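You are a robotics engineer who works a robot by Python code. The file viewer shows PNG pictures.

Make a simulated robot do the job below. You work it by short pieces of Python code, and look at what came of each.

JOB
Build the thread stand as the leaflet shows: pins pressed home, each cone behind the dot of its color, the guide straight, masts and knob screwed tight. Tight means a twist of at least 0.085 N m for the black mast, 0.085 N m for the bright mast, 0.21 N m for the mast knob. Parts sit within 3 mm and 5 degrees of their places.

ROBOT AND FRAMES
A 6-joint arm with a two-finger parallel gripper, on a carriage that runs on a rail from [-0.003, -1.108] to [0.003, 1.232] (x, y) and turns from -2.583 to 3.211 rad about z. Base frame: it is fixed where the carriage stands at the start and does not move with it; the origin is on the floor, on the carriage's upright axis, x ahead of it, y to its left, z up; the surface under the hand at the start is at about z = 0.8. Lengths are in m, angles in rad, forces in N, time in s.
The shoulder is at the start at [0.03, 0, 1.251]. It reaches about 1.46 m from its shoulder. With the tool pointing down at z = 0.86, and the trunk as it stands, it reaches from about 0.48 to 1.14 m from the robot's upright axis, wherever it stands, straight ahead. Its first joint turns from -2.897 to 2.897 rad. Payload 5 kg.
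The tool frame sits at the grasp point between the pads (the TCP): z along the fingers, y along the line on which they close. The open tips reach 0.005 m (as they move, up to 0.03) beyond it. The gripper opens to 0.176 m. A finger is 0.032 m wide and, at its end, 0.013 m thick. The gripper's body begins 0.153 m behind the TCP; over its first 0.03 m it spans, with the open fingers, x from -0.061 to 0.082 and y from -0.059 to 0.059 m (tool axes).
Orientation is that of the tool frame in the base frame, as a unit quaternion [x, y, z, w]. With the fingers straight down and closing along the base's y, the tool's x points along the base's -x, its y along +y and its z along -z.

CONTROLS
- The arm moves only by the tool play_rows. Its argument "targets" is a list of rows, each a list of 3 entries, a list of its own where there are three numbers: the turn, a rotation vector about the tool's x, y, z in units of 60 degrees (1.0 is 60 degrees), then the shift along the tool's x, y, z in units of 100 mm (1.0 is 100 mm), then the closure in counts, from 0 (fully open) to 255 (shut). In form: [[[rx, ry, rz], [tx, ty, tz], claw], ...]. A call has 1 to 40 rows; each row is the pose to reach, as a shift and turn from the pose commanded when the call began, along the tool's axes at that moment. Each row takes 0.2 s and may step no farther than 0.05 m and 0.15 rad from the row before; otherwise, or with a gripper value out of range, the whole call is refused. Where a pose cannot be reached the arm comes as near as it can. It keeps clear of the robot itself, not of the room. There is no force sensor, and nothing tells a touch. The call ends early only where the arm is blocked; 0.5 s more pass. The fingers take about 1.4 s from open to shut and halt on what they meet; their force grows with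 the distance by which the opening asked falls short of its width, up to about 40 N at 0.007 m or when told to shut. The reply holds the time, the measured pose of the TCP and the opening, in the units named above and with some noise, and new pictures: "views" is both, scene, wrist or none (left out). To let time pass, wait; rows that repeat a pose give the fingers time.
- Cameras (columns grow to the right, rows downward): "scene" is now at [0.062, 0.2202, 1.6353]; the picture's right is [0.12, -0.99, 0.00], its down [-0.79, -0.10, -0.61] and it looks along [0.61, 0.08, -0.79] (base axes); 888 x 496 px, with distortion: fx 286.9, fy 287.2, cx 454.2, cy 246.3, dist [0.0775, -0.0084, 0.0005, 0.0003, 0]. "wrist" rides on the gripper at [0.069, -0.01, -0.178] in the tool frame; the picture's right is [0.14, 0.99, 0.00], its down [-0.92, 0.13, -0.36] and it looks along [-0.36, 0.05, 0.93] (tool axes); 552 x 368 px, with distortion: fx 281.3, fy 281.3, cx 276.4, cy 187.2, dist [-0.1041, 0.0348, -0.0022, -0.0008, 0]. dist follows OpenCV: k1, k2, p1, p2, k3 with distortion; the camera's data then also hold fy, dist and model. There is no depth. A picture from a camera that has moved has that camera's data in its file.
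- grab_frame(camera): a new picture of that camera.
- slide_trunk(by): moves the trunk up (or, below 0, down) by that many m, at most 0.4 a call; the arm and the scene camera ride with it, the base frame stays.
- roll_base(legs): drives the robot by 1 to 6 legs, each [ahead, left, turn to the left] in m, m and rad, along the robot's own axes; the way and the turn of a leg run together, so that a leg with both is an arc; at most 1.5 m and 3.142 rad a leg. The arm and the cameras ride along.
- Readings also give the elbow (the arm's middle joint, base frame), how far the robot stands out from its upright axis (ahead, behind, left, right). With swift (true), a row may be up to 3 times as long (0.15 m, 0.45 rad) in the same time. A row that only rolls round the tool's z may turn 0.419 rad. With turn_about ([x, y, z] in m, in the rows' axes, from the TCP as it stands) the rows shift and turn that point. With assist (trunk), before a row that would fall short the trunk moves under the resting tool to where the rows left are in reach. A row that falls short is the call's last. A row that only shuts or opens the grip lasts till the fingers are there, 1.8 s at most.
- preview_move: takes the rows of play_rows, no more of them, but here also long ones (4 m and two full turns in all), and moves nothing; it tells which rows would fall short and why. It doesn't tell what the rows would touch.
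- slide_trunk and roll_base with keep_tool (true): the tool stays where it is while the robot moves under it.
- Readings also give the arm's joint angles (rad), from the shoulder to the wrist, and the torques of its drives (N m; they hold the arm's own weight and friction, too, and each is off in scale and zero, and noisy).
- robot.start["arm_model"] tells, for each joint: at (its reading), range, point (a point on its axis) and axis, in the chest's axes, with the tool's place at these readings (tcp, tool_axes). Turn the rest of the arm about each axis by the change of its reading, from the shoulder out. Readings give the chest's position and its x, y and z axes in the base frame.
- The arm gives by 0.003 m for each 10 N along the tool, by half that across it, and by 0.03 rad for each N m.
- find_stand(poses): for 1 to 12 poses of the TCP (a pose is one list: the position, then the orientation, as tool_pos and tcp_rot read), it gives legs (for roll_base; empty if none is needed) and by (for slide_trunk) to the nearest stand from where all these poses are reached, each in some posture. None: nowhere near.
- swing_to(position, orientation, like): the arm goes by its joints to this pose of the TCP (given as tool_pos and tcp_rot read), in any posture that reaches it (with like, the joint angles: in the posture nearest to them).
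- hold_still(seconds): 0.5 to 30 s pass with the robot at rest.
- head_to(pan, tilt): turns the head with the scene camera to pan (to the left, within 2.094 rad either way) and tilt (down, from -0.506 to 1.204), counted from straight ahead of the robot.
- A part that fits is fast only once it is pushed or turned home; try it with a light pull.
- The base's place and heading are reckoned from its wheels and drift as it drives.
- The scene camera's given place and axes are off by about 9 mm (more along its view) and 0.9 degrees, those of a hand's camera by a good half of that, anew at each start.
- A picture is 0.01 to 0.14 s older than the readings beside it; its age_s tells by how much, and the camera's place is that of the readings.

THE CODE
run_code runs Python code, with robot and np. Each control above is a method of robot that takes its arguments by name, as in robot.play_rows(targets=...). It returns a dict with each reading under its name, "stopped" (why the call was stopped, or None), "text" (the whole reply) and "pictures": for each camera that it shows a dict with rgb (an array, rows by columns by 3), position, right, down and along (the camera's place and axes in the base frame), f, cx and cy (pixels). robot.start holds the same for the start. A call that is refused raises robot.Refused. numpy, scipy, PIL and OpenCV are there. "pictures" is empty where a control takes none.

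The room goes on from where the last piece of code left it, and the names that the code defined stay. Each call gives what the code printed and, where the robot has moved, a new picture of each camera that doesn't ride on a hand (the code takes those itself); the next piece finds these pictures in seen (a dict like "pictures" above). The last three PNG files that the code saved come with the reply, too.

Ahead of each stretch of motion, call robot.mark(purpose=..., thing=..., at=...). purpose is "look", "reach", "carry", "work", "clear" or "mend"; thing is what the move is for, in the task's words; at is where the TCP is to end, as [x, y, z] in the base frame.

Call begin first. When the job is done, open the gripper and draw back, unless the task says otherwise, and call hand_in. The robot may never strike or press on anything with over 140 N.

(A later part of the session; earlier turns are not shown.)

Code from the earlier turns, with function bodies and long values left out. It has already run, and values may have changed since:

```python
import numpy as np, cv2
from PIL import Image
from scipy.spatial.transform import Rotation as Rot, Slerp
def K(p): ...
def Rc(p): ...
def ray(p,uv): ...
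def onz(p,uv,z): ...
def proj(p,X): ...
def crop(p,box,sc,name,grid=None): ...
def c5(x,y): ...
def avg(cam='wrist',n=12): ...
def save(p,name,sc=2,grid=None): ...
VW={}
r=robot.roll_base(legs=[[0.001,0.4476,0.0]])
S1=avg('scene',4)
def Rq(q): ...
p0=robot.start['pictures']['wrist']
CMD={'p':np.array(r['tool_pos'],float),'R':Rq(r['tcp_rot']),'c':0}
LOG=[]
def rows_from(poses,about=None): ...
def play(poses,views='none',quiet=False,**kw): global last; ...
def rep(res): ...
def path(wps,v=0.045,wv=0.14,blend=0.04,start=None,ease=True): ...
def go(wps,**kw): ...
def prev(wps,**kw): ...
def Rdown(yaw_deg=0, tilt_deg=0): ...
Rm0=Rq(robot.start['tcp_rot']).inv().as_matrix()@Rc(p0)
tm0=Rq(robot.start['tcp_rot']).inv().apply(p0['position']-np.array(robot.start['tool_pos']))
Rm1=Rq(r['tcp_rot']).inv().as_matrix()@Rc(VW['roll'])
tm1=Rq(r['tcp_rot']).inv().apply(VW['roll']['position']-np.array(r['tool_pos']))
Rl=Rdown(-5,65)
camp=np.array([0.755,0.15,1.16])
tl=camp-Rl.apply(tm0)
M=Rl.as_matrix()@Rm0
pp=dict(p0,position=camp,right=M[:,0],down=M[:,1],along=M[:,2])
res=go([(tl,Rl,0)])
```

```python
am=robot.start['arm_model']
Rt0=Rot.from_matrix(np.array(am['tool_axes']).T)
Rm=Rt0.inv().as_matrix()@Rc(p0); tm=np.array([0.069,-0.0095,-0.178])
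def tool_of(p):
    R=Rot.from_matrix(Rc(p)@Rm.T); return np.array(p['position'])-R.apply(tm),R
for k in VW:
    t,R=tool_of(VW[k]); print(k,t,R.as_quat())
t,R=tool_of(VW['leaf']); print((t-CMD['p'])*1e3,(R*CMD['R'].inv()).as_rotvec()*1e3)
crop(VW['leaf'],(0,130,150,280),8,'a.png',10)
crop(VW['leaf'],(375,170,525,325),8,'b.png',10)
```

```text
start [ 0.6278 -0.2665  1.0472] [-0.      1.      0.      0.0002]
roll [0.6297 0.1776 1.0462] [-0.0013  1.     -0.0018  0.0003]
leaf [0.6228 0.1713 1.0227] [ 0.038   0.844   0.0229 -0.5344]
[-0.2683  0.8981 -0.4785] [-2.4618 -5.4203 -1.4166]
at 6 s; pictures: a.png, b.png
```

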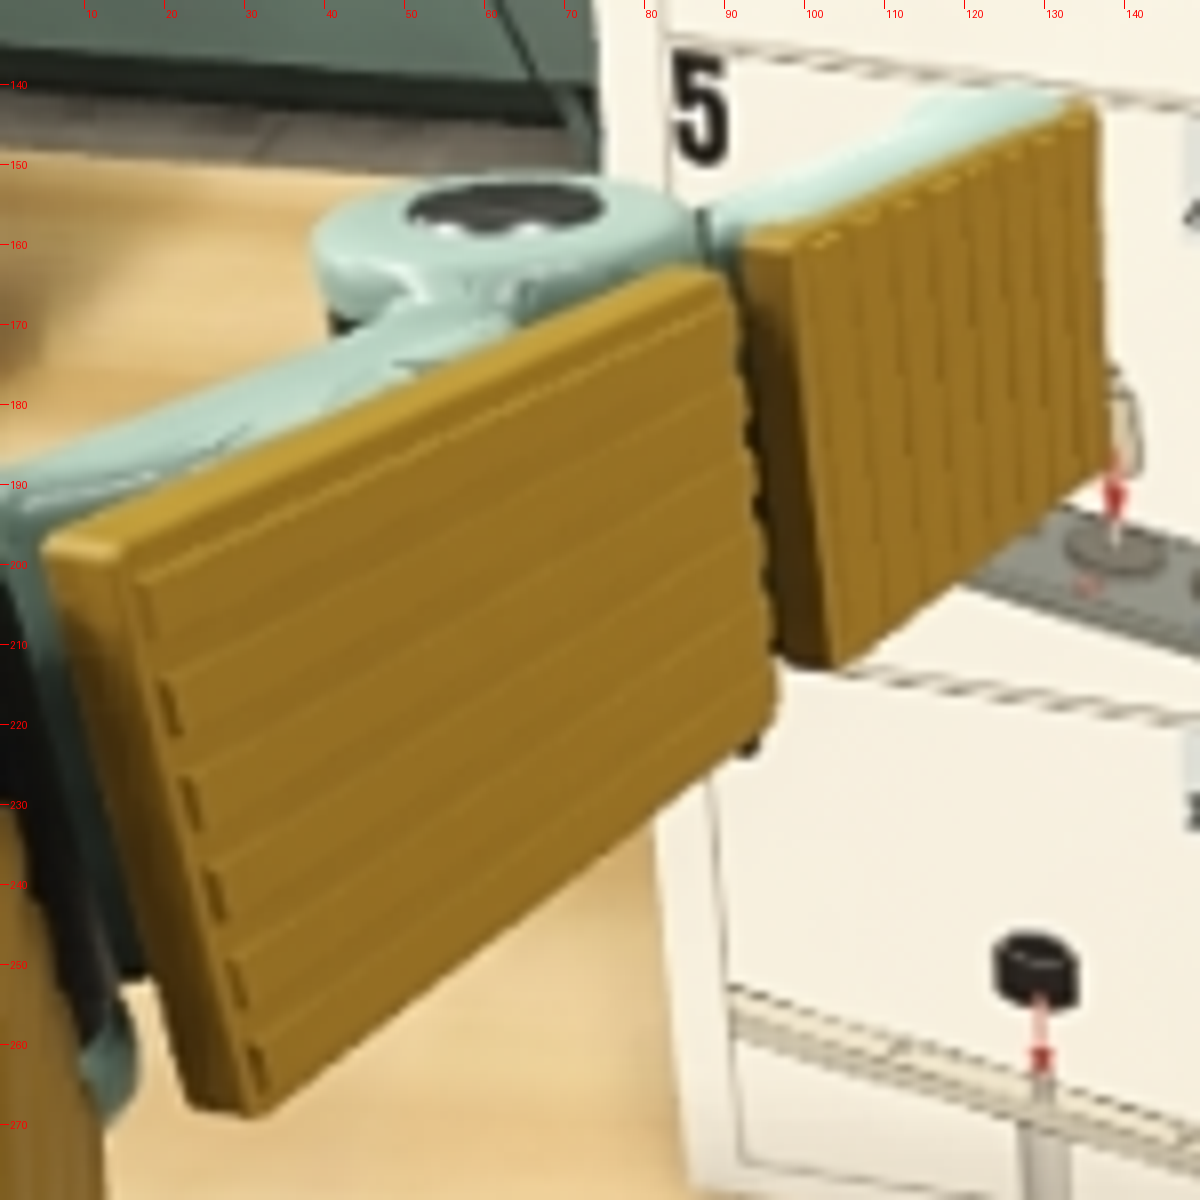

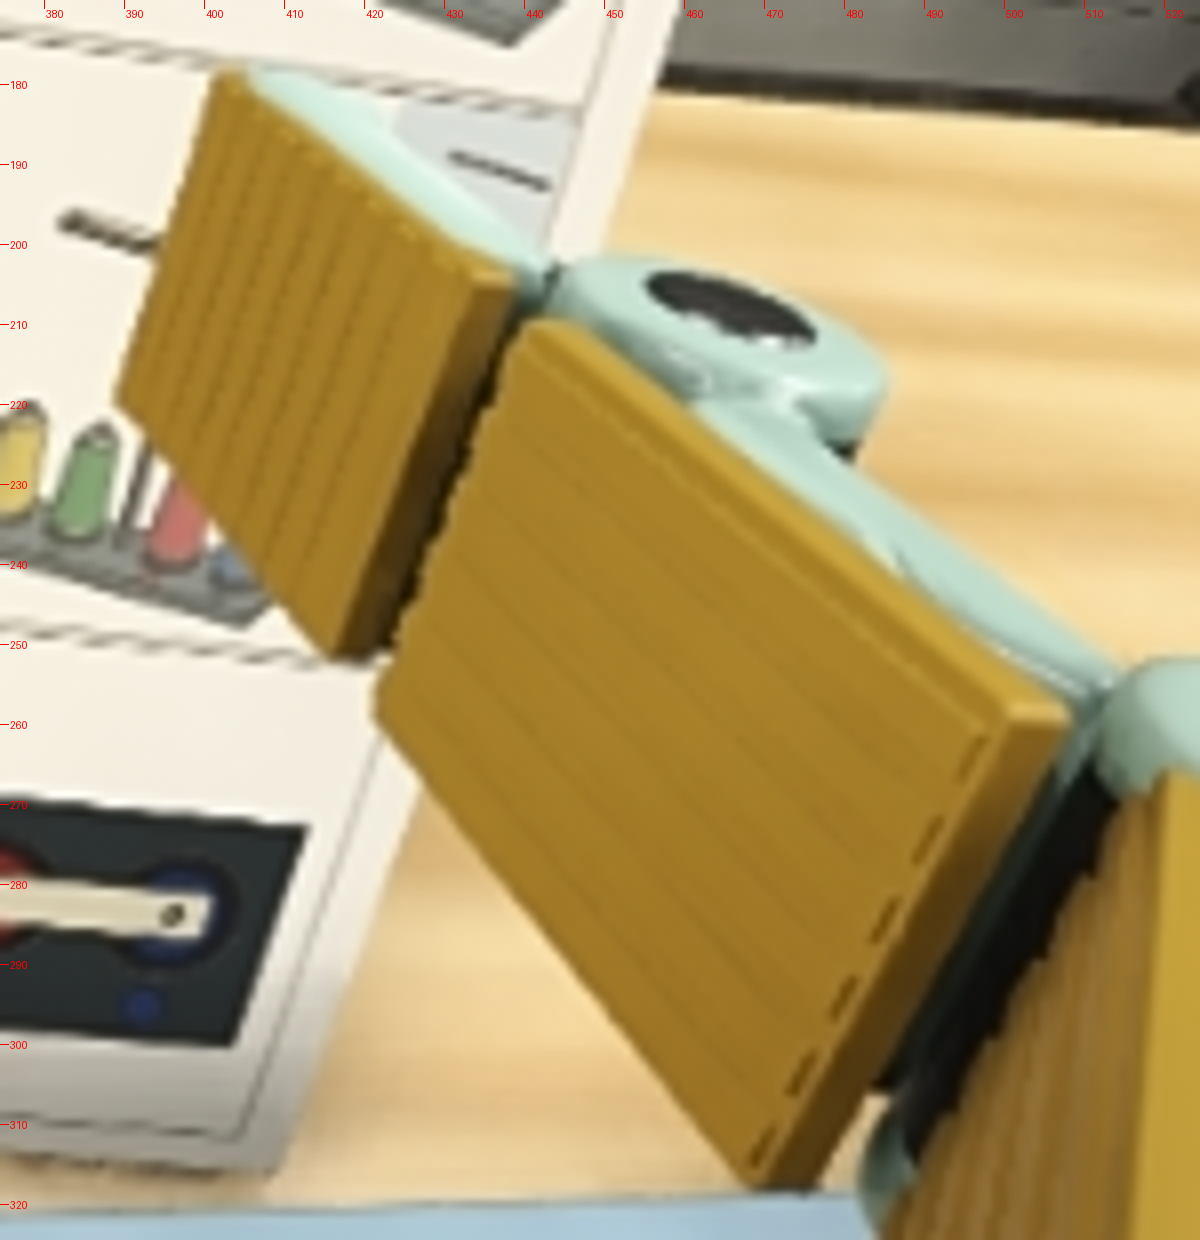

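```python
from scipy.optimize import least_squares
Kw=K(p0); Dw=np.array(p0['dist'])
def projc(Rc_,tc,X):
    Y=(np.array(X,float).reshape(-1,3)-tc)@Rc_
    x=Y[:,0]/Y[:,2];y=Y[:,1]/Y[:,2];r2=x*x+y*y;k1,k2,p1,p2,k3=Dw
    f=1+k1*r2+k2*r2*r2
    return np.c_[Kw[0,0]*(x*f+2*p1*x*y+p2*(r2+2*x*x))+Kw[0,2],Kw[1,1]*(y*f+p1*(r2+2*y*y)+2*p2*x*y)+Kw[1,2]]
La=lambda x,y:(0+x/8-.5,130+y/8-.5); Rb=lambda x,y:(375+x/8-.5,170+y/8-.5)
fobs=np.array([La(1100,106),La(1112,470),La(795,248),La(836,668),La(725,283),La(778,718),La(125,560),La(262,1120),La(506,205),
 Rb(214,72),Rb(113,397),Rb(478,287),Rb(332,660),Rb(522,328),Rb(371,712),Rb(1010,722),Rb(752,1192),Rb(732,307)])
def fmodel(g):
    hw,zb,y1,z1,y2,z2,xj,yj,zj=g; out=[]
    for s in(-1,1):
        out+=[[hw,s*.088,.005],[-hw,s*.088,.005],[hw,s*.088,zb],[-hw,s*.088,zb],[hw,s*y1,z1],[-hw,s*y1,z1],[hw,s*y2,z2],[-hw,s*y2,z2],[xj,s*yj,zj]]
    return np.array(out)
def fres(x):
    R=Rot.from_rotvec(x[:3]).as_matrix()@Rm
    return np.r_[(projc(R,tm+x[3:6],fmodel(x[6:]))-fobs).ravel(),x[:3]/0.01*.4,x[3:6]/0.004*.4]
x0=np.r_[np.zeros(6),.016,-.035,.088,-.04,.088,-.09,.018,.1,-.04]
o=least_squares(fres,x0); print(o.x,o.fun); 
print('sd',np.sqrt(np.diag(np.linalg.inv(o.jac.T@o.jac)))*.4)
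```

```text
[ 0.0014  0.0026  0.0001 -0.0048  0.0056  0.0079  0.0151 -0.0372  0.0882 -0.0437  0.0887 -0.0866  0.0168  0.1049 -0.0401] [-0.2227  0.3878 -0.1539 -1.7981  0.0495  0.4909 -0.0501  0.8961  0.6876 -0.3084 -0.0258  0.041   0.0187 -0.0514 -0.3159  0.342   0.0287 -0.2136
  0.4117  0.4835  0.5377 -0.452  -0.7701 -0.3277 -0.4054  0.3081  0.456  -0.1872  0.247   0.4321 -0.3897 -0.5156  0.1718  0.1046 -0.0297  0.2288
  0.0561  0.1023  0.0058 -0.4791  0.5562  0.793 ]
sd [0.0021 0.0029 0.0012 0.0004 0.0005 0.0004 0.0001 0.0003 0.0002 0.0004 0.0003 0.0004 0.0021 0.0046 0.0058]
at 6 s; pictures: none, as the robot has not moved
```

```python
MX=o.x[:6].copy()
robot.mark(purpose='reach',thing='black mast',at=[0.72,0.49,1.06])
res=go([([0.72,0.49,1.06],Rdown(-6),0)])
VW['tray']=avg(n=24); save(VW['tray'],'w.png',3)
t,R=tool_of(VW['tray']); print((t-CMD['p'])*1e3,(R*CMD['R'].inv()).as_rotvec()*1e3)
print(S1['position'],S1['right'],seen['scene']['position'],seen['scene']['right'],avg('scene',1)['position'],avg('scene',1)['right'])
print(res['text'])
```

```text
t 8.1 pos [0.721  0.4911 1.0596] err mm [ 1.   1.1 -0.4] mrad [-2.   0.1  2.7] w 0.1759 q [-0.065, 0.592, 0.0, 1.979, -0.005, 0.571, 0.173] tq [1.71, -54.33, 1.3, -11.08, 0.07, 0.26, -0.06]
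[ 1.1038 -0.2403  0.7089] [-2.3075 -1.6288  0.4994]
[0.062  0.6637 1.6353] [ 0.1273 -0.9919 -0.0001] [0.0623 0.6643 1.6353] [ 0.1275 -0.9918 -0.0001] [0.0619 0.6643 1.6352] [ 0.1274 -0.9919  0.    ]
clock: 8.1
tool_pos: [0.721, 0.4911, 1.0596]
tcp_rot: [0.051, 0.999, -0.001, 0.0]
gripper_width: 0.1759
joint angles: [-0.065, 0.592, 0.0, 1.979, -0.005, 0.571, 0.173]
joint torques: [1.71, -54.33, 1.3, -11.08, 0.07, 0.26, -0.06]
elbow: [0.4323, 0.4686, 1.7671]
joints allow a turn about the tool's z of: [2.793, -3.142]
trunk travel left (down, up): [-0.218, 0.132]
robot x, y, heading: [-0.0012, 0.4443, -0.001]
stands out: [0.782, 0.247, 1.019, 1.783]
chest position: [0.0017, 0.4432, 1.2512]
chest axes: [[1.0, 0.0036, 0.0], [-0.0036, 1.0, 0.0], [0.0, 0.0, 1.0]]
head pan, tilt: [0.124, 0.913]
at 8 s; pictures: scene, w.png
```

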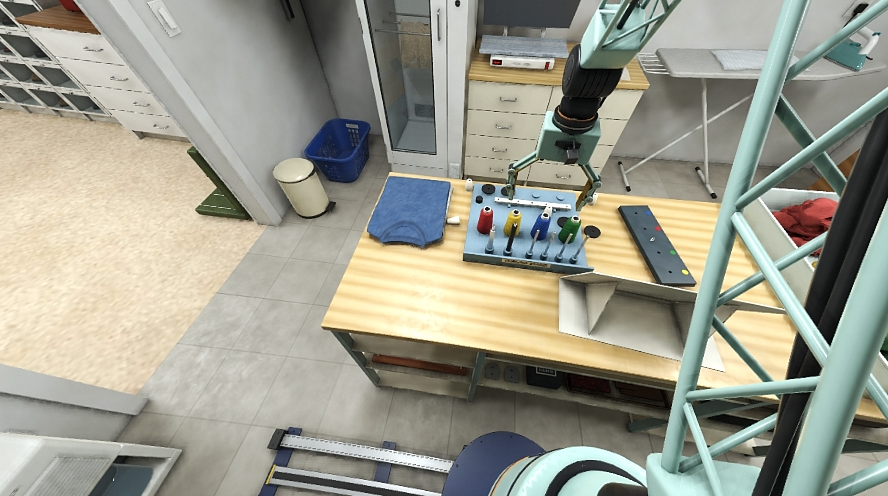

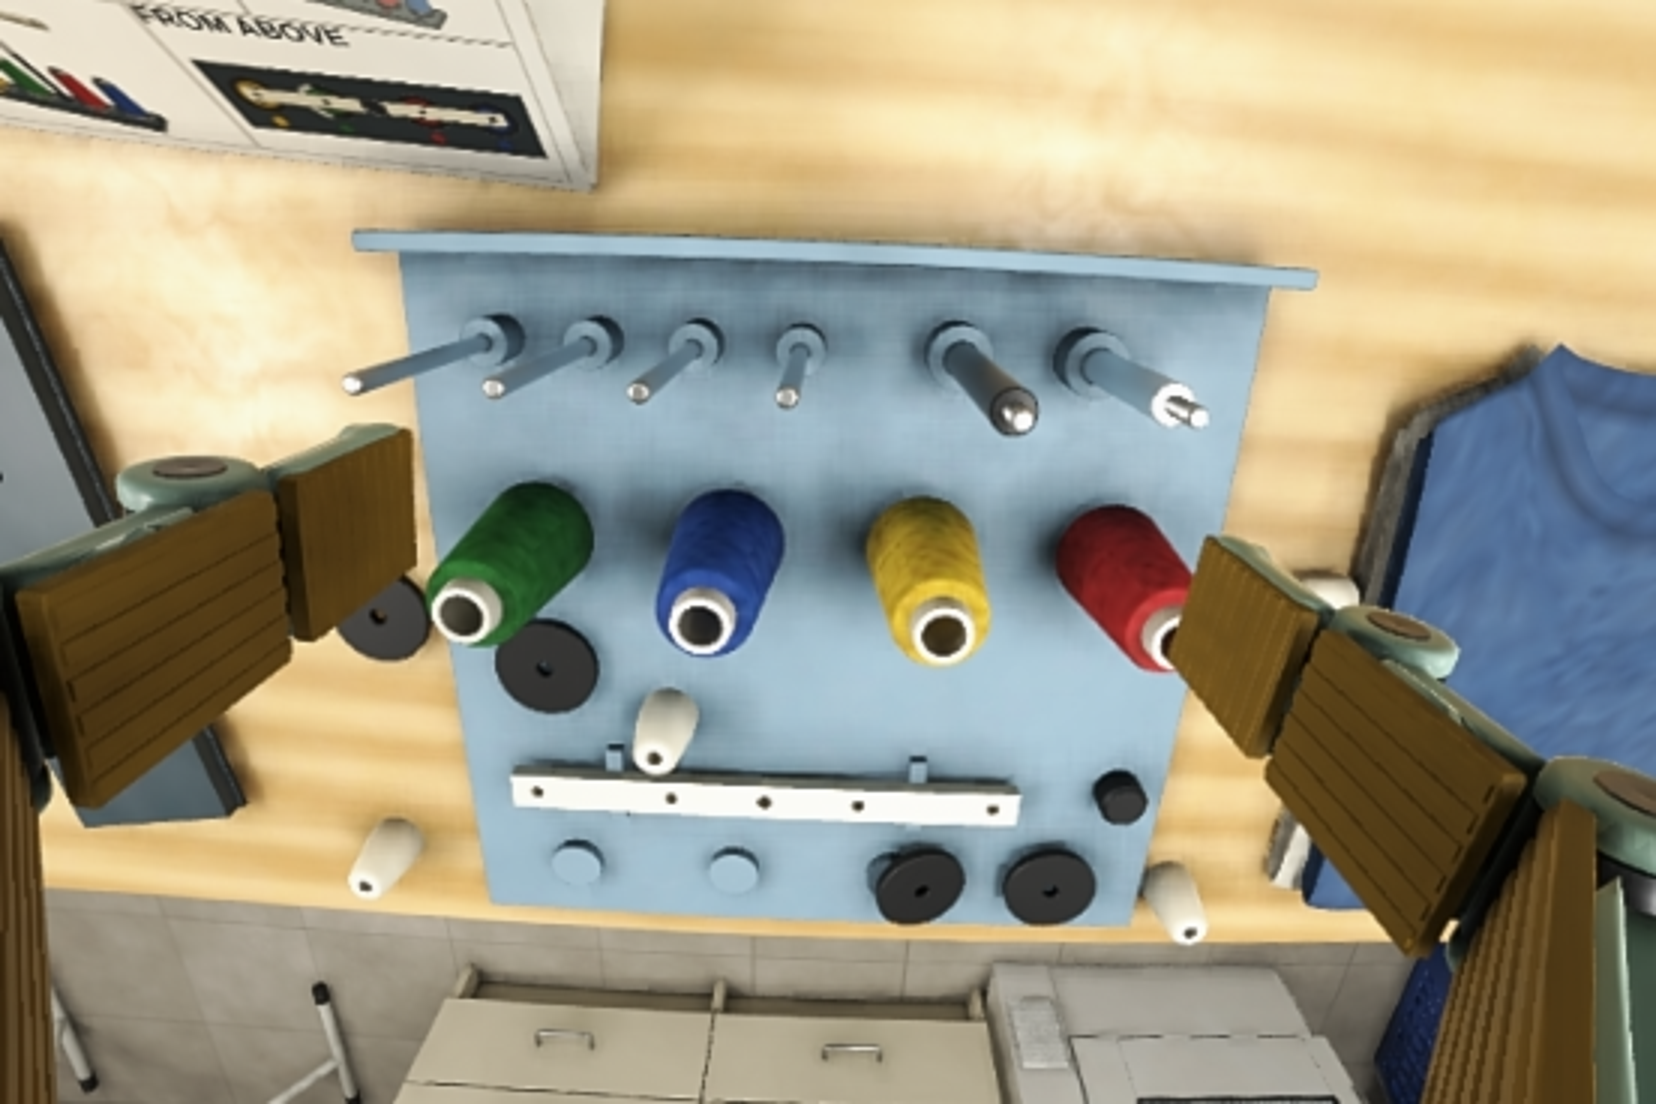

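```python
from scipy import ndimage as ndi
from PIL import ImageDraw
def blob(v,uv,r=4,sign=-1,ch=None,it=3):
    im=VW[v]['rgb'] if isinstance(v,str) else v['rgb']
    g=im.mean(2) if ch is None else im@np.array(ch,float)
    g=g*sign; u=np.array(uv,float)
    for _ in range(it):
        xs=np.arange(-r-1,r+1.01,.25); X,Y=np.meshgrid(xs,xs); rr=np.hypot(X,Y)
        P=ndi.map_coordinates(g,[Y+u[1],X+u[0]],order=1,mode='nearest')
        bg=np.median(P[(rr>r-.5)&(rr<r+.5)]); pk=np.percentile(P[rr<r*.7],90)
        Wt=np.clip((P-bg)/(pk-bg+1e-6),0.35,0.65)-.35; Wt=Wt*(rr<r)
        lab,n=ndi.label(Wt>0)
        if n==0: break
        sc=[Wt[lab==i+1].sum()/(1+np.hypot(X[lab==i+1].mean(),Y[lab==i+1].mean())) for i in range(n)]
        Wt=Wt*(lab==np.argmax(sc)+1)
        u=u+np.array([(Wt*X).sum(),(Wt*Y).sum()])/Wt.sum()
    return u
OBS={}  # (view,point)->(uv,sigma)
def ob(v,name,xy,sc=1,r=None,sign=-1,ch=None,sig=.3,off=(0,0)):
    uv=np.array(xy,float)/sc+np.array(off)-(.5 if sc!=1 else 0)
    if r:
        u2=blob(v,uv,r,sign,ch)
        if np.linalg.norm(u2-uv)>1.5: print('moved',v,name,uv,u2)
        uv=u2
    OBS[(v,name)]=(uv,sig); return uv
def sheet(items,name,half=10,sc=8,cols=10):
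    n=len(items); rows=(n+cols-1)//cols; s=2*half*sc
    I=Image.new('RGB',(cols*s,rows*s)); d=ImageDraw.Draw(I)
    for i,(v,nm,uv) in enumerate(items):
        xs=(np.arange(s)+.5)/sc-half; X,Y=np.meshgrid(xs+uv[0],xs+uv[1])
        P=cv2.remap(VW[v]['rgb'].astype(np.float32),X.astype(np.float32),Y.astype(np.float32),cv2.INTER_CUBIC)
        ox,oy=(i%cols)*s,(i//cols)*s
        I.paste(Image.fromarray(np.clip(P,0,255).astype(np.uint8)),(ox,oy))
        c=s/2; d.line([(ox+c-4,oy+c),(ox+c+4,oy+c)],fill=(255,0,255)); d.line([(ox+c,oy+c-4),(ox+c,oy+c+4)],fill=(255,0,255)); d.text((ox+2,oy+2),v+':'+nm,fill=(255,0,255))
    I.save(name)
for n,a,b in [('g1',(537,791),(657,636)),('g2',(671,798),(737,644)),('g3',(765,802),(790,648)),('g4',(857,805),(843,652)),('g5',(992,809),(917,657)),('ins2',(654,758),(760,629)),('ins1',(366,886),(534,690))]:
    ob('tray',n,a,3,r=3.6); ob('roll',n,b,2,r=3)
ob('tray','green',(461,612),3,r=8.5); ob('roll','green',(750,574),2,r=8.5)
ob('tray','p4',(352,384),3,sig=.5); ob('roll','p4',(793,470),2,sig=.5); ob('leaf','p4',(1410,1034),3,sig=.6)
ob('tray','p2',(637,391),3,sig=.5); ob('roll','p2',(1023,497),2,sig=.7)
ob('tray','post1',(577,862),3,sig=.6); ob('roll','post1',(654,673),2,sig=.6)
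ob('tray','post2',(734,871),3,sig=.6); ob('roll','post2',(748,681),2,sig=.6)
ob('tray','d2',(547,666),3,r=20,sig=.8); ob('roll','d2',(683,565),2,sig=1.5)
ob('tray','d4',(1049,886),3,r=18,sig=.5); ob('roll','d4',(927,696),2,r=16,sig=.5)
ob('leaf','Ly',(940,865),3,r=4,sign=1,ch=(1,1,-1)); ob('tray','Ly',(281,121),3,r=4,sign=1,ch=(1,1,-1)); ob('roll','Ly',(648,246),2,r=3,sign=1,ch=(1,1,-1),sig=.6)
ob('leaf','Lr',(1109,881),3,r=4,sign=1,ch=(1,-1,0)); ob('tray','Lr',(437,137),3,r=4,sign=1,ch=(1,-1,0),sig=.5); 
ob('leaf','Lc1',(876,904),3,sig=.6); ob('tray','Lc1',(253,154),3,sig=.6); ob('roll','Lc1',(604,249),2,sig=.8)
ob('leaf','Lk',(388,753),3,r=8); ob('roll','Lk',(311,151),2,r=8)
ob('leaf','Lk2',(710,723),3,r=4,sig=.5); ob('roll','Lk2',(508,172),2,sig=.7)
ob('leaf','Lb1',(914,786),3,sig=.6); ob('tray','Lb1',(192,59),3,sig=.6); ob('roll','Lb1',(633,216),2,sig=.7)
ob('leaf','Lb2',(1240,820),3,sig=.6); ob('tray','Lb2',(517,96),3,sig=.6); ob('roll','Lb2',(836,269),2,sig=.7)
ob('leaf','Lb3',(1215,902),3,sig=.6); ob('tray','Lb3',(548,159),3,sig=.6); ob('roll','Lb3',(812,289),2,sig=.7)
ob('leaf','Lb4',(896,872),3,sig=.6); ob('tray','Lb4',(249,126),3,sig=.6); ob('roll','Lb4',(621,241),2,sig=.7)
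sheet([(v,n,uv) for (v,n),(uv,s) in OBS.items()],'a.png')
```

```text
moved roll green [374.5 286.5] [375.3866 287.9908]
moved tray d2 [181.8333 221.5   ] [181.0823 219.8698]
moved roll Ly [323.5 122.5] [322.5088 125.5596]
at 8 s; pictures: a.png
```

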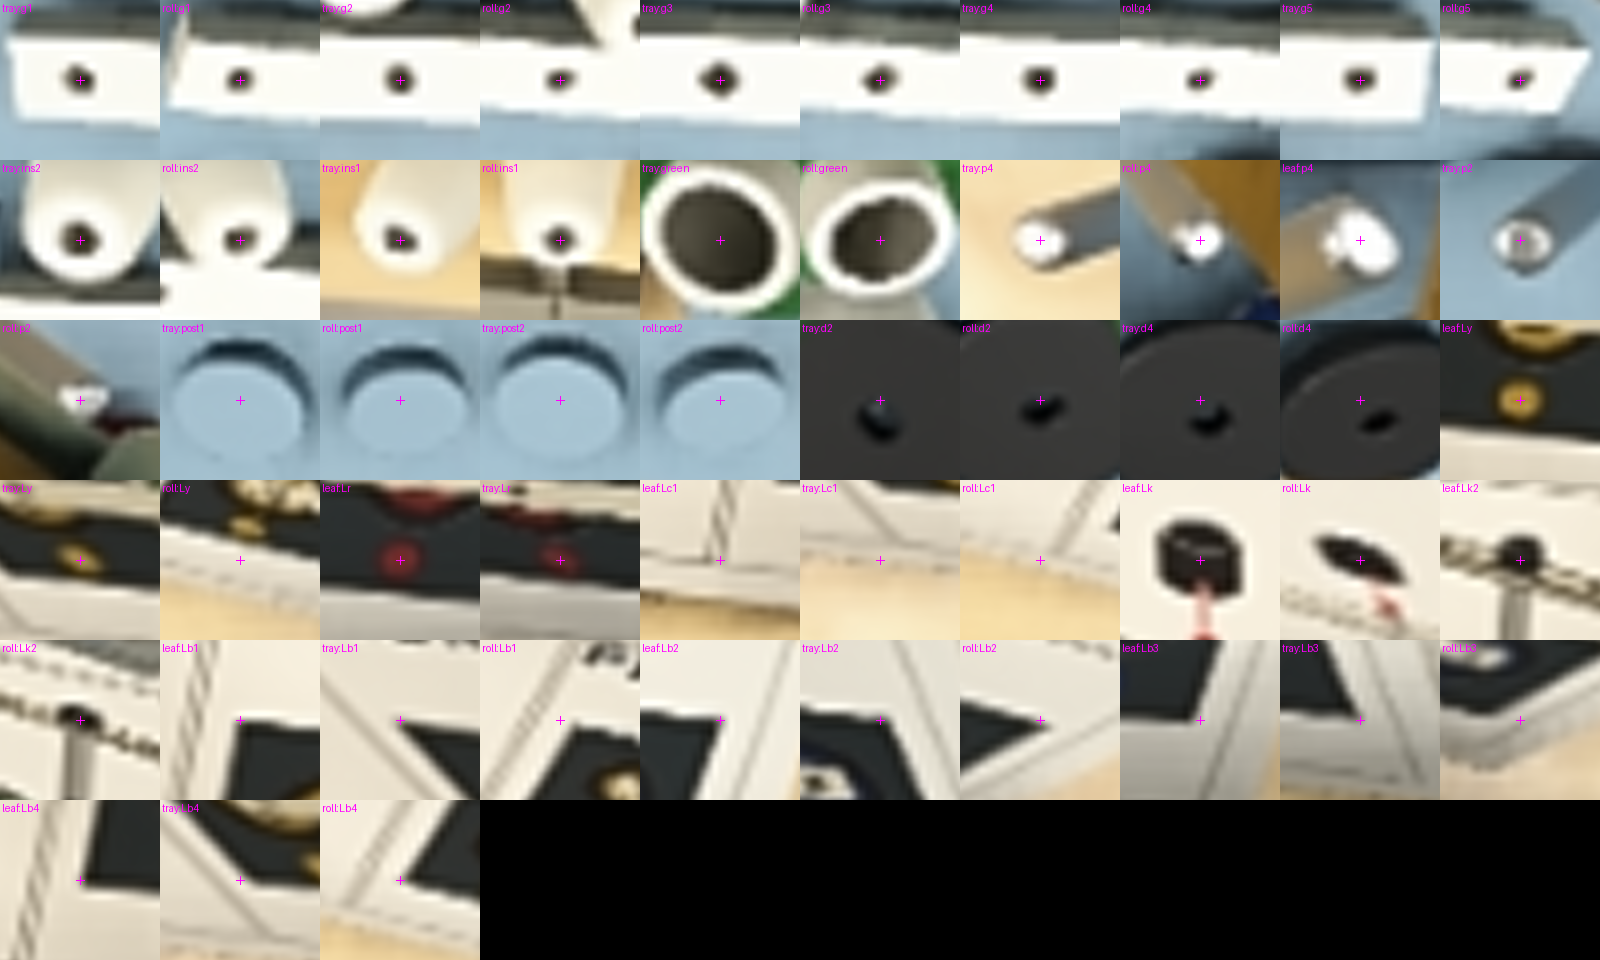

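```python
def nudge(v,n,dx,dy,sig=None):
    uv,s=OBS[(v,n)]; OBS[(v,n)]=(uv+np.array([dx,dy])/8,sig or s)
nudge('roll','green',2,-2); nudge('leaf','p4',2,1); nudge('tray','p2',2,1); nudge('roll','p2',2,-1);nudge('roll','p4',0,1)
for v,n,dx,dy in[('tray','post1',0,14),('roll','post1',6,14),('tray','post2',-2,9),('roll','post2',4,14),('roll','Ly',7,-33),('leaf','Lc1',-5,3),('tray','Lc1',22,-18),('roll','Lc1',20,-5),('roll','Lk2',-3,-3),('leaf','Lk2',0,-4),
 ('leaf','Lb1',-1,-1),('tray','Lb1',-6,0),('roll','Lb1',12,4),('leaf','Lb2',3,-1),('tray','Lb2',8,-1),('roll','Lb2',14,6),('leaf','Lb3',-5,3),('tray','Lb3',-2,1),('roll','Lb3',-28,-5),('leaf','Lb4',1,4),('tray','Lb4',14,2),('roll','Lb4',2,-1)]: nudge(v,n,dx,dy)
for k in[('tray','d2'),('roll','d2'),('tray','d4'),('roll','d4')]: OBS.pop(k)
PT={}; VP={}
def cam(v,mx=None,dv=None):
    """calibrated camera (R,t) of a view"""
    mx=MX if mx is None else mx
    p=VW[v] if isinstance(v,str) else v
    t,R=tool_of(p)
    if dv is None: dv=VP.get(v,np.zeros(6)) if isinstance(v,str) else np.zeros(6)
    R=Rot.from_rotvec(dv[:3])*R; t=t+dv[3:]
    return R.as_matrix()@Rot.from_rotvec(mx[:3]).as_matrix()@Rm, t+R.apply(tm+mx[3:6])
def cv_(v):
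    R,t=cam(v); p=VW[v] if isinstance(v,str) else v
    return dict(p,position=t,right=R[:,0],down=R[:,1],along=R[:,2])
def tri(lst):
    A=np.zeros((3,3));b=np.zeros(3)
    for p,uv in lst:
        p=cv_(p) if isinstance(p,str) else p
        d=ray(p,uv)[0]; M=np.eye(3)-np.outer(d,d); A+=M; b+=M@p['position']
    return np.linalg.solve(A,b)
from scipy.sparse import lil_matrix
def BA(sr=.002,st=.0007,fw=1.0,extra=None,verbose=True,fix_mount=False):
    global MX
    cnt={}
    for (v,n) in OBS: cnt.setdefault(n,[]).append(v)
    names=[n for n in cnt if len(cnt[n])>1]; views=sorted({v for n in names for v in cnt[n]})
    X0=np.array([tri([(v,OBS[(v,n)][0]) for v in cnt[n]]) for n in names])
    byv={v:[(i,)+OBS[(v,n)] for i,n in enumerate(names) if (v,n) in OBS] for v in views}
    byv={v:(np.array([a[0] for a in l]),np.array([a[1] for a in l]),np.array([a[2] for a in l])) for v,l in byv.items()}
    T0={v:tool_of(VW[v]) for v in views}; T0={v:(t,R.as_matrix()) for v,(t,R) in T0.items()}
    nv=len(views); MX0=MX.copy()
    def f(x,full=False):
        mx=x[:6]; g=x[6:16]; dv=x[16:16+6*nv].reshape(-1,6); X=x[16+6*nv:].reshape(-1,3); out=[]; rs={}
        RM=cv2.Rodrigues(mx[:3])[0]@Rm
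        for j,v in enumerate(views):
            R=cv2.Rodrigues(dv[j,:3])[0]@T0[v][1]; t=T0[v][0]+dv[j,3:]
            idx,uv,s=byv[v]; e=projc(R@RM,t+R@(tm+mx[3:]),X[idx])-uv; rs[v]=e
            out.append((e/s[:,None]).ravel())
        if full: return rs
        out.append((dv[:,:3]/sr).ravel()); out.append((dv[:,3:]/st).ravel())
        out.append(((projc(RM,tm+mx[3:],fmodel(g[:9])+[0,0,g[9]])-fobs)/.7*fw).ravel()); out.append([g[9]/.003])
        out.append((mx-MX0)/1e-6 if fix_mount else np.r_[mx[:3]/.01,mx[3:]/.006])
        if extra: out.append(extra(dict(zip(names,X))))
        return np.concatenate(out)
    x0=np.r_[MX,o.x[6:],0,np.concatenate([VP.get(v,np.zeros(6)) for v in views]),X0.ravel()]
    s=least_squares(f,x0,x_scale=1e-3,loss='soft_l1',f_scale=2)
    MX=s.x[:6].copy()
    for j,v in enumerate(views): VP[v]=s.x[16+6*j:22+6*j].copy()
    for i,n in enumerate(names): PT[n]=s.x[16+6*nv+3*i:19+6*nv+3*i].copy()
    sd=np.sqrt(np.diag(np.linalg.pinv(s.jac.T@s.jac)))
    print('mount',MX*1e3,'sd',np.round(sd[:6]*1e3,2),'tipdz',round(s.x[15]*1e3,2),'cost',round(s.cost,1),len(s.fun)-len(s.x))
    rs=f(s.x,True)
    for v in views:
        e=np.linalg.norm(rs[v],axis=1)
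        bad=[(names[i],np.round(ee,1).tolist()) for i,ee,s_ in zip(byv[v][0],rs[v],byv[v][2]) if np.linalg.norm(ee)>2.5*s_]
        if verbose or bad: print(v,np.round(VP[v]*1e3,1),'rms',round(np.sqrt((e**2).mean()),2),bad)
    return names
names=BA()
for n in names: print(n,PT[n])
T=cv_('tray')
for n,a in[('black top',(1018,418)),('black shoulder',(1013,410)),('bright top',(1198,414)),('bright sh',(1173,403))]:
    print(n,[onz(T,np.array(a)/3-.5,z) for z in(.92,.93,.94,.95)])
print('sockets',[onz(T,np.array(a)/3-.5,.825) for a in[(487,341),(591,342),(694,346),(800,350),(958,353),(1094,360)]])
crop(VW['tray'],(290,95,420,155),12,'a.png',10)
```

```text
mount [ 2.0651  1.1135  0.9695 -4.5944  5.7484  5.7075] sd [2.3  4.68 1.51 0.73 0.51 1.06] tipdz -2.19 cost 42.3 62
leaf [-0.9 -0.2  0.3  0.1 -0.7  0.2] rms 0.16 []
roll [ 1.4 -0.1 -2.4  0.3  0.6 -0. ] rms 2.4 [('p2', [-0.7, 10.7])]
tray [ 0.2  0.2  0.5 -0.5  0.1 -0.2] rms 0.23 []
g1 [0.9665 0.3282 0.8239]
g2 [0.967  0.4082 0.8241]
g3 [0.9675 0.4633 0.8238]
g4 [0.968  0.5188 0.8236]
g5 [0.9685 0.5991 0.824 ]
ins2 [0.9192 0.4063 0.8531]
ins1 [1.0299 0.2194 0.8441]
green [0.8062 0.3437 0.9202]
p4 [0.7061 0.329  0.9495]
p2 [0.6982 0.4383 0.9901]
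post1 [1.0321 0.3429 0.8132]
post2 [1.0324 0.4428 0.8136]
Ly [0.6097 0.2445 0.831 ]
Lr [0.6164 0.3166 0.8312]
Lc1 [0.6187 0.2202 0.8105]
Lk [0.5793 0.0212 0.8475]
Lk2 [0.5751 0.1481 0.8765]
Lb1 [0.5905 0.2289 0.8618]
Lb2 [0.6035 0.3656 0.8627]
Lb3 [0.6242 0.3638 0.8263]
Lb4 [0.611  0.2273 0.8245]
black top [array([0.7162, 0.5644, 0.92  ]), array([0.7143, 0.5621, 0.93  ]), array([0.7124, 0.5598, 0.94  ]), array([0.7104, 0.5576, 0.95  ])]
black shoulder [array([0.7133, 0.5622, 0.92  ]), array([0.7115, 0.56  , 0.93  ]), array([0.7096, 0.5578, 0.94  ]), array([0.7078, 0.5556, 0.95  ])]
bright top [array([0.7116, 0.6334, 0.92  ]), array([0.7098, 0.6289, 0.93  ]), array([0.708 , 0.6244, 0.94  ]), array([0.7062, 0.6199, 0.95  ])]
bright sh [array([0.7079, 0.6229, 0.92  ]), array([0.7062, 0.6187, 0.93  ]), array([0.7046, 0.6146, 0.94  ]), array([0.7029, 0.6104, 0.95  ])]
sockets [array([0.7056, 0.3282, 0.825 ]), array([0.7051, 0.3791, 0.825 ]), array([0.7057, 0.4284, 0.825 ]), array([0.706 , 0.4788, 0.825 ]), array([0.7046, 0.554 , 0.825 ]), array([0.7049, 0.6199, 0.825 ])]
at 8 s; pictures: a.png
```

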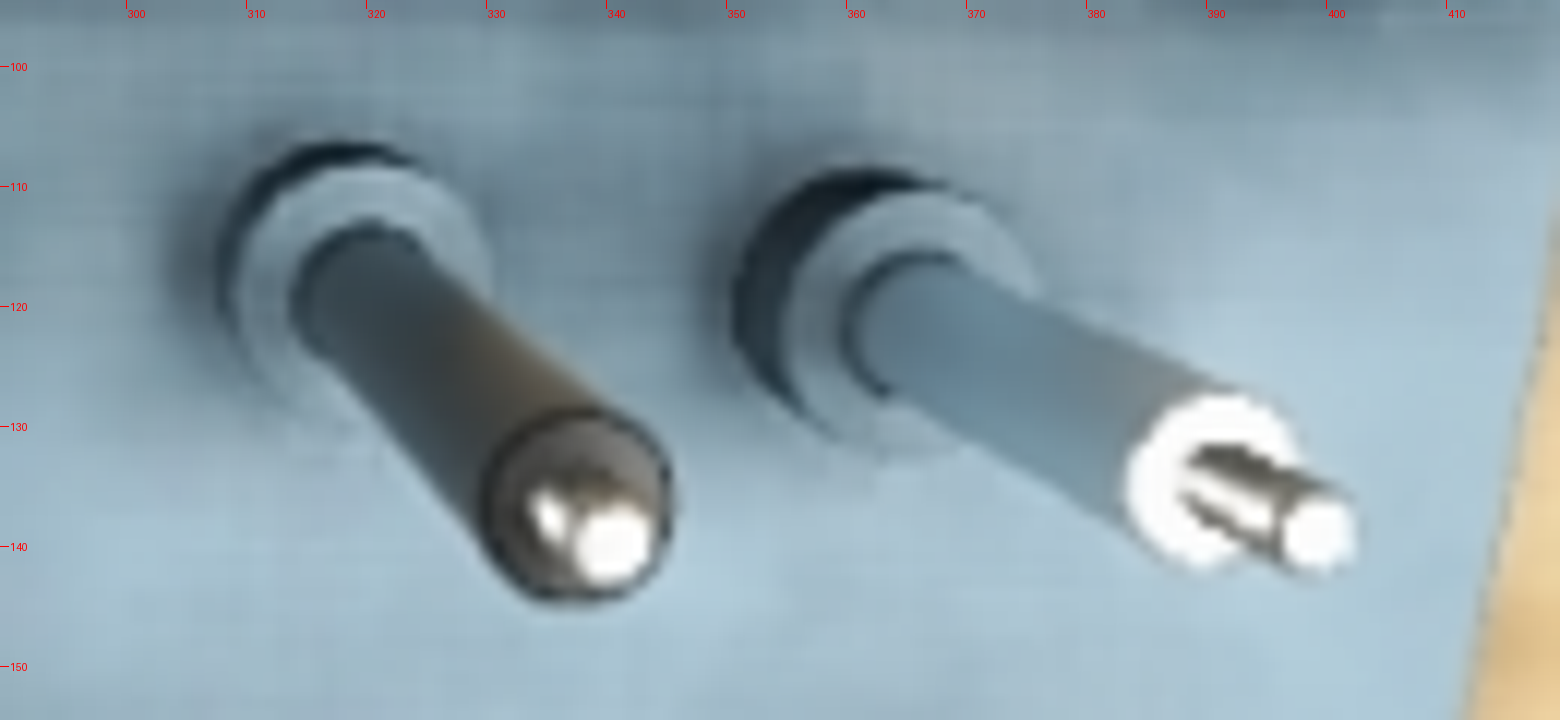

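```python
OBS[('roll','p3')]=OBS.pop(('roll','p2')); ob('tray','p3',(493,387),3,sig=.5); PT.pop('p2')
ob('tray','bk_top',(612,545),12,off=(290,95)); ob('tray','bk_sh',(577,505),12,off=(290,95)); ob('tray','bk_so',(362,292),12,off=(290,95),sig=.5)
ob('tray','br_top',(1318,533),12,off=(290,95)); ob('tray','br_sh',(1212,481),12,off=(290,95),sig=.5); ob('tray','br_so',(915,325),12,off=(290,95),sig=.5)
robot.mark(purpose='reach',thing='black mast',at=[0.706,0.555,1.02])
res=go([([0.706,0.555,1.02],Rdown(90),180)],wv=.148)
def snap(name,n=24,sc=3,show=True):
    VW[name]=avg(n=n); VW[name]['cmd']=dict(CMD); VW[name]['res']=last
    t,R=tool_of(VW[name]); print(name,'cam-derived err mm',np.round((t-CMD['p'])*1e3,1),'mrad',np.round((R*CMD['R'].inv()).as_rotvec()*1e3,1))
    if show: save(VW[name],'w.png',sc)
snap('bk0')
```

```text
t 11.3 pos [0.705  0.5554 1.0202] err mm [-1.   0.4  0.2] mrad [-5.7  0.  -4.2] w 0.0521 q [-0.162, 0.637, 0.0, 2.014, -0.01, 0.492, -1.393] tq [1.62, -55.76, 1.4, -9.45, 0.38, 0.53, -0.28]
bk0 cam-derived err mm [-0.4  0.7 -1.2] mrad [-3.3 -0.5 -4. ]
at 11 s; pictures: scene, w.png
```

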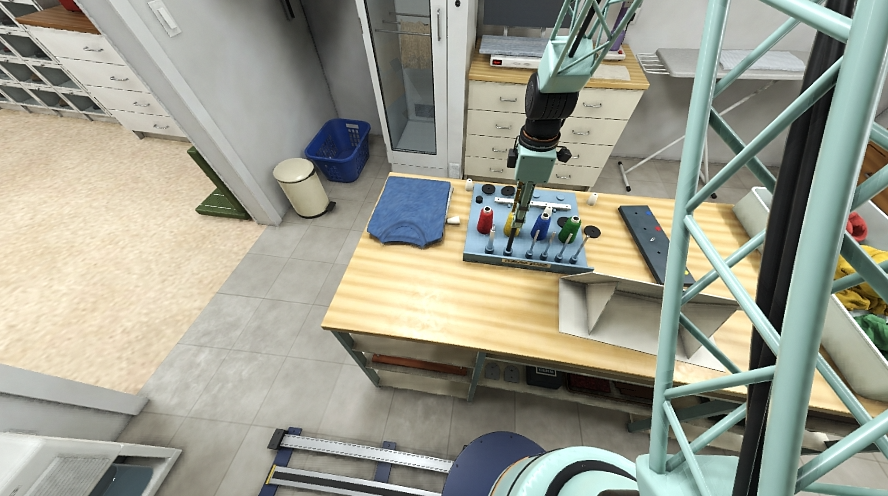

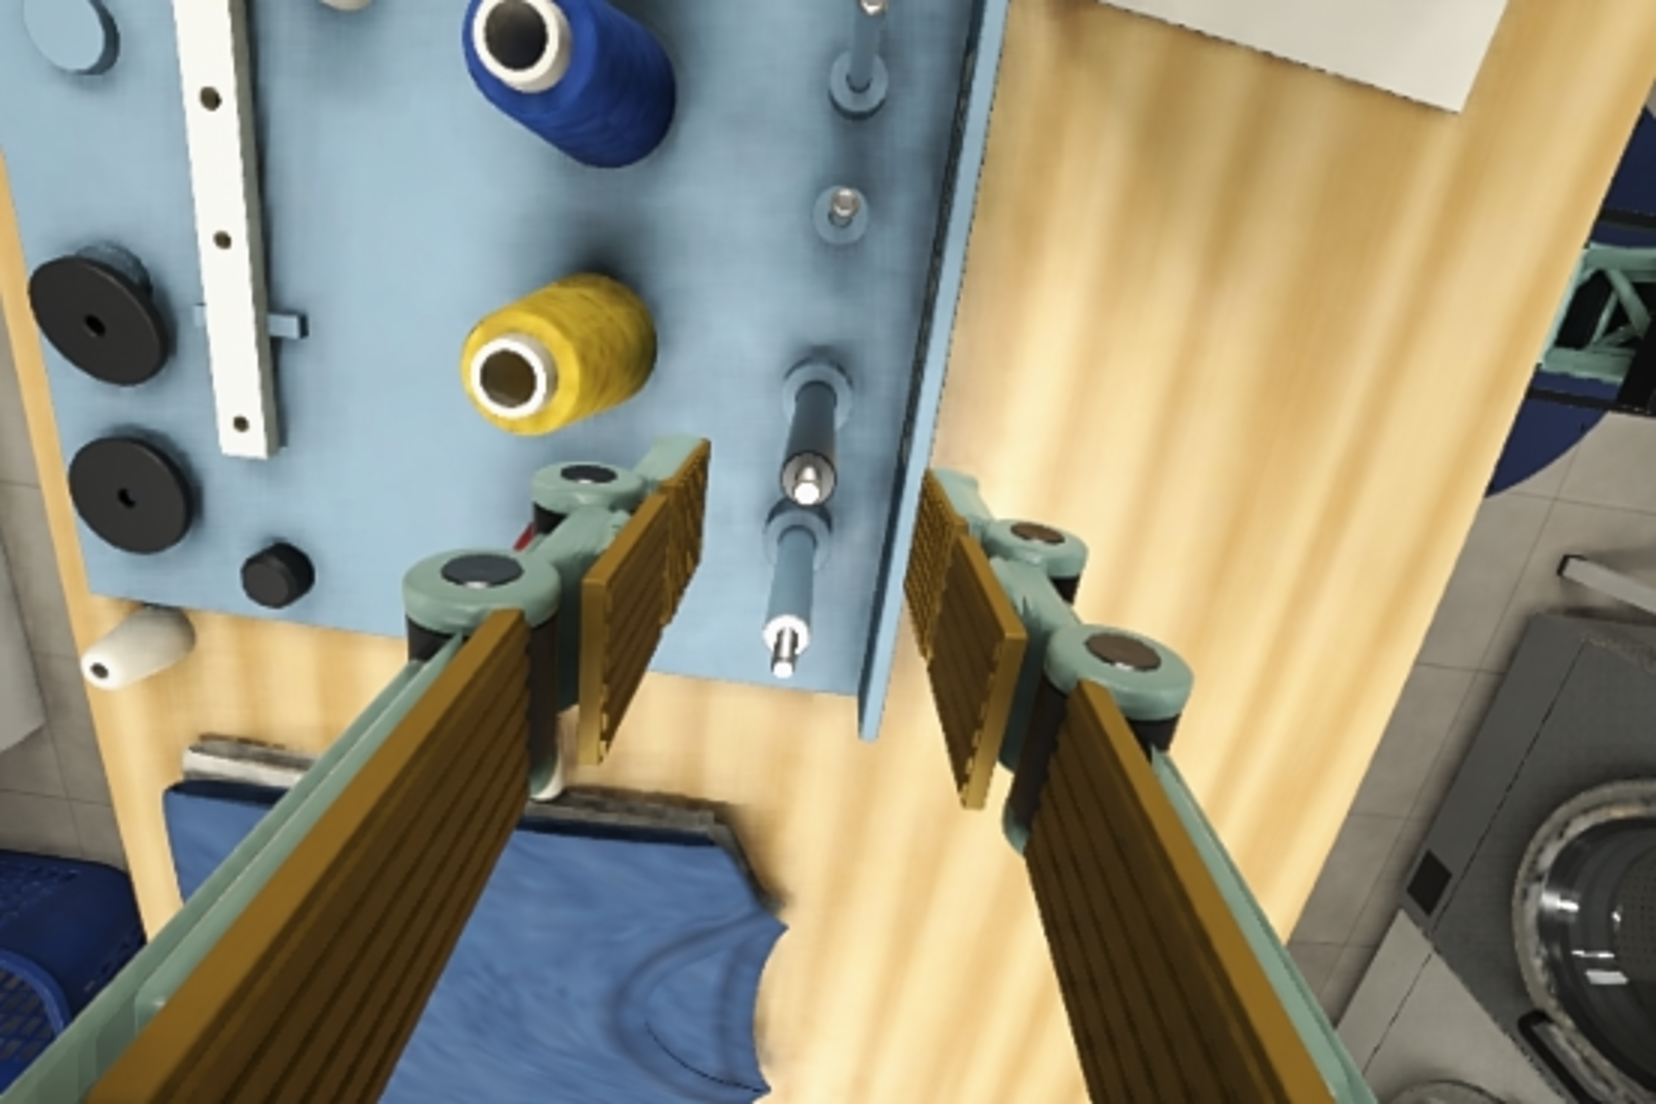

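```python
for n,a in[('g3',(210,97)),('g4',(222,240)),('g5',(241,424)),('ins3',(99,670))]: ob('bk0',n,a,3,r=5)
ob('tray','ins3',(1190,932),3,r=3.6)
ob('bk0','blue',(516,33),3,r=12.5); ob('tray','blue',(701,624),3,r=9.5)
ob('bk0','yellow',(508,377),3,r=11.5); ob('tray','yellow',(943,634),3,r=9.5)
ob('tray','p1',(787,397),3,sig=.4); ob('bk0','p1',(843,203),3,sig=.4); ob('bk0','p2',(873,4),3,sig=1)
ob('bk0','post2',(64,27),3,sig=1)
ob('bk0','bk_top',(806,492),3);ob('bk0','bk_sh',(808,478),3);ob('bk0','bk_so',(817,397),3,sig=.6)
ob('bk0','br_top',(782,669),3);ob('bk0','br_sh',(786,636),3,sig=.5);ob('bk0','br_so',(798,539),3,sig=.7)
ob('bk0','lip',(869,741),3,sig=.6);ob('tray','lip',(1317,279),3,sig=.6)
ob('bk0','trayc',(90,594),3,sig=.7);ob('tray','trayc',(1131,926),3,sig=.7)
sheet([(v,n,uv) for (v,n),(uv,s) in OBS.items() if ('bk0',n) in OBS and v!='roll'],'a.png',half=13,sc=8,cols=8)
crop(VW['bk0'],(170,115,380,280),7,'b.png',10)
```

```text
at 11 s; pictures: a.png, b.png
```

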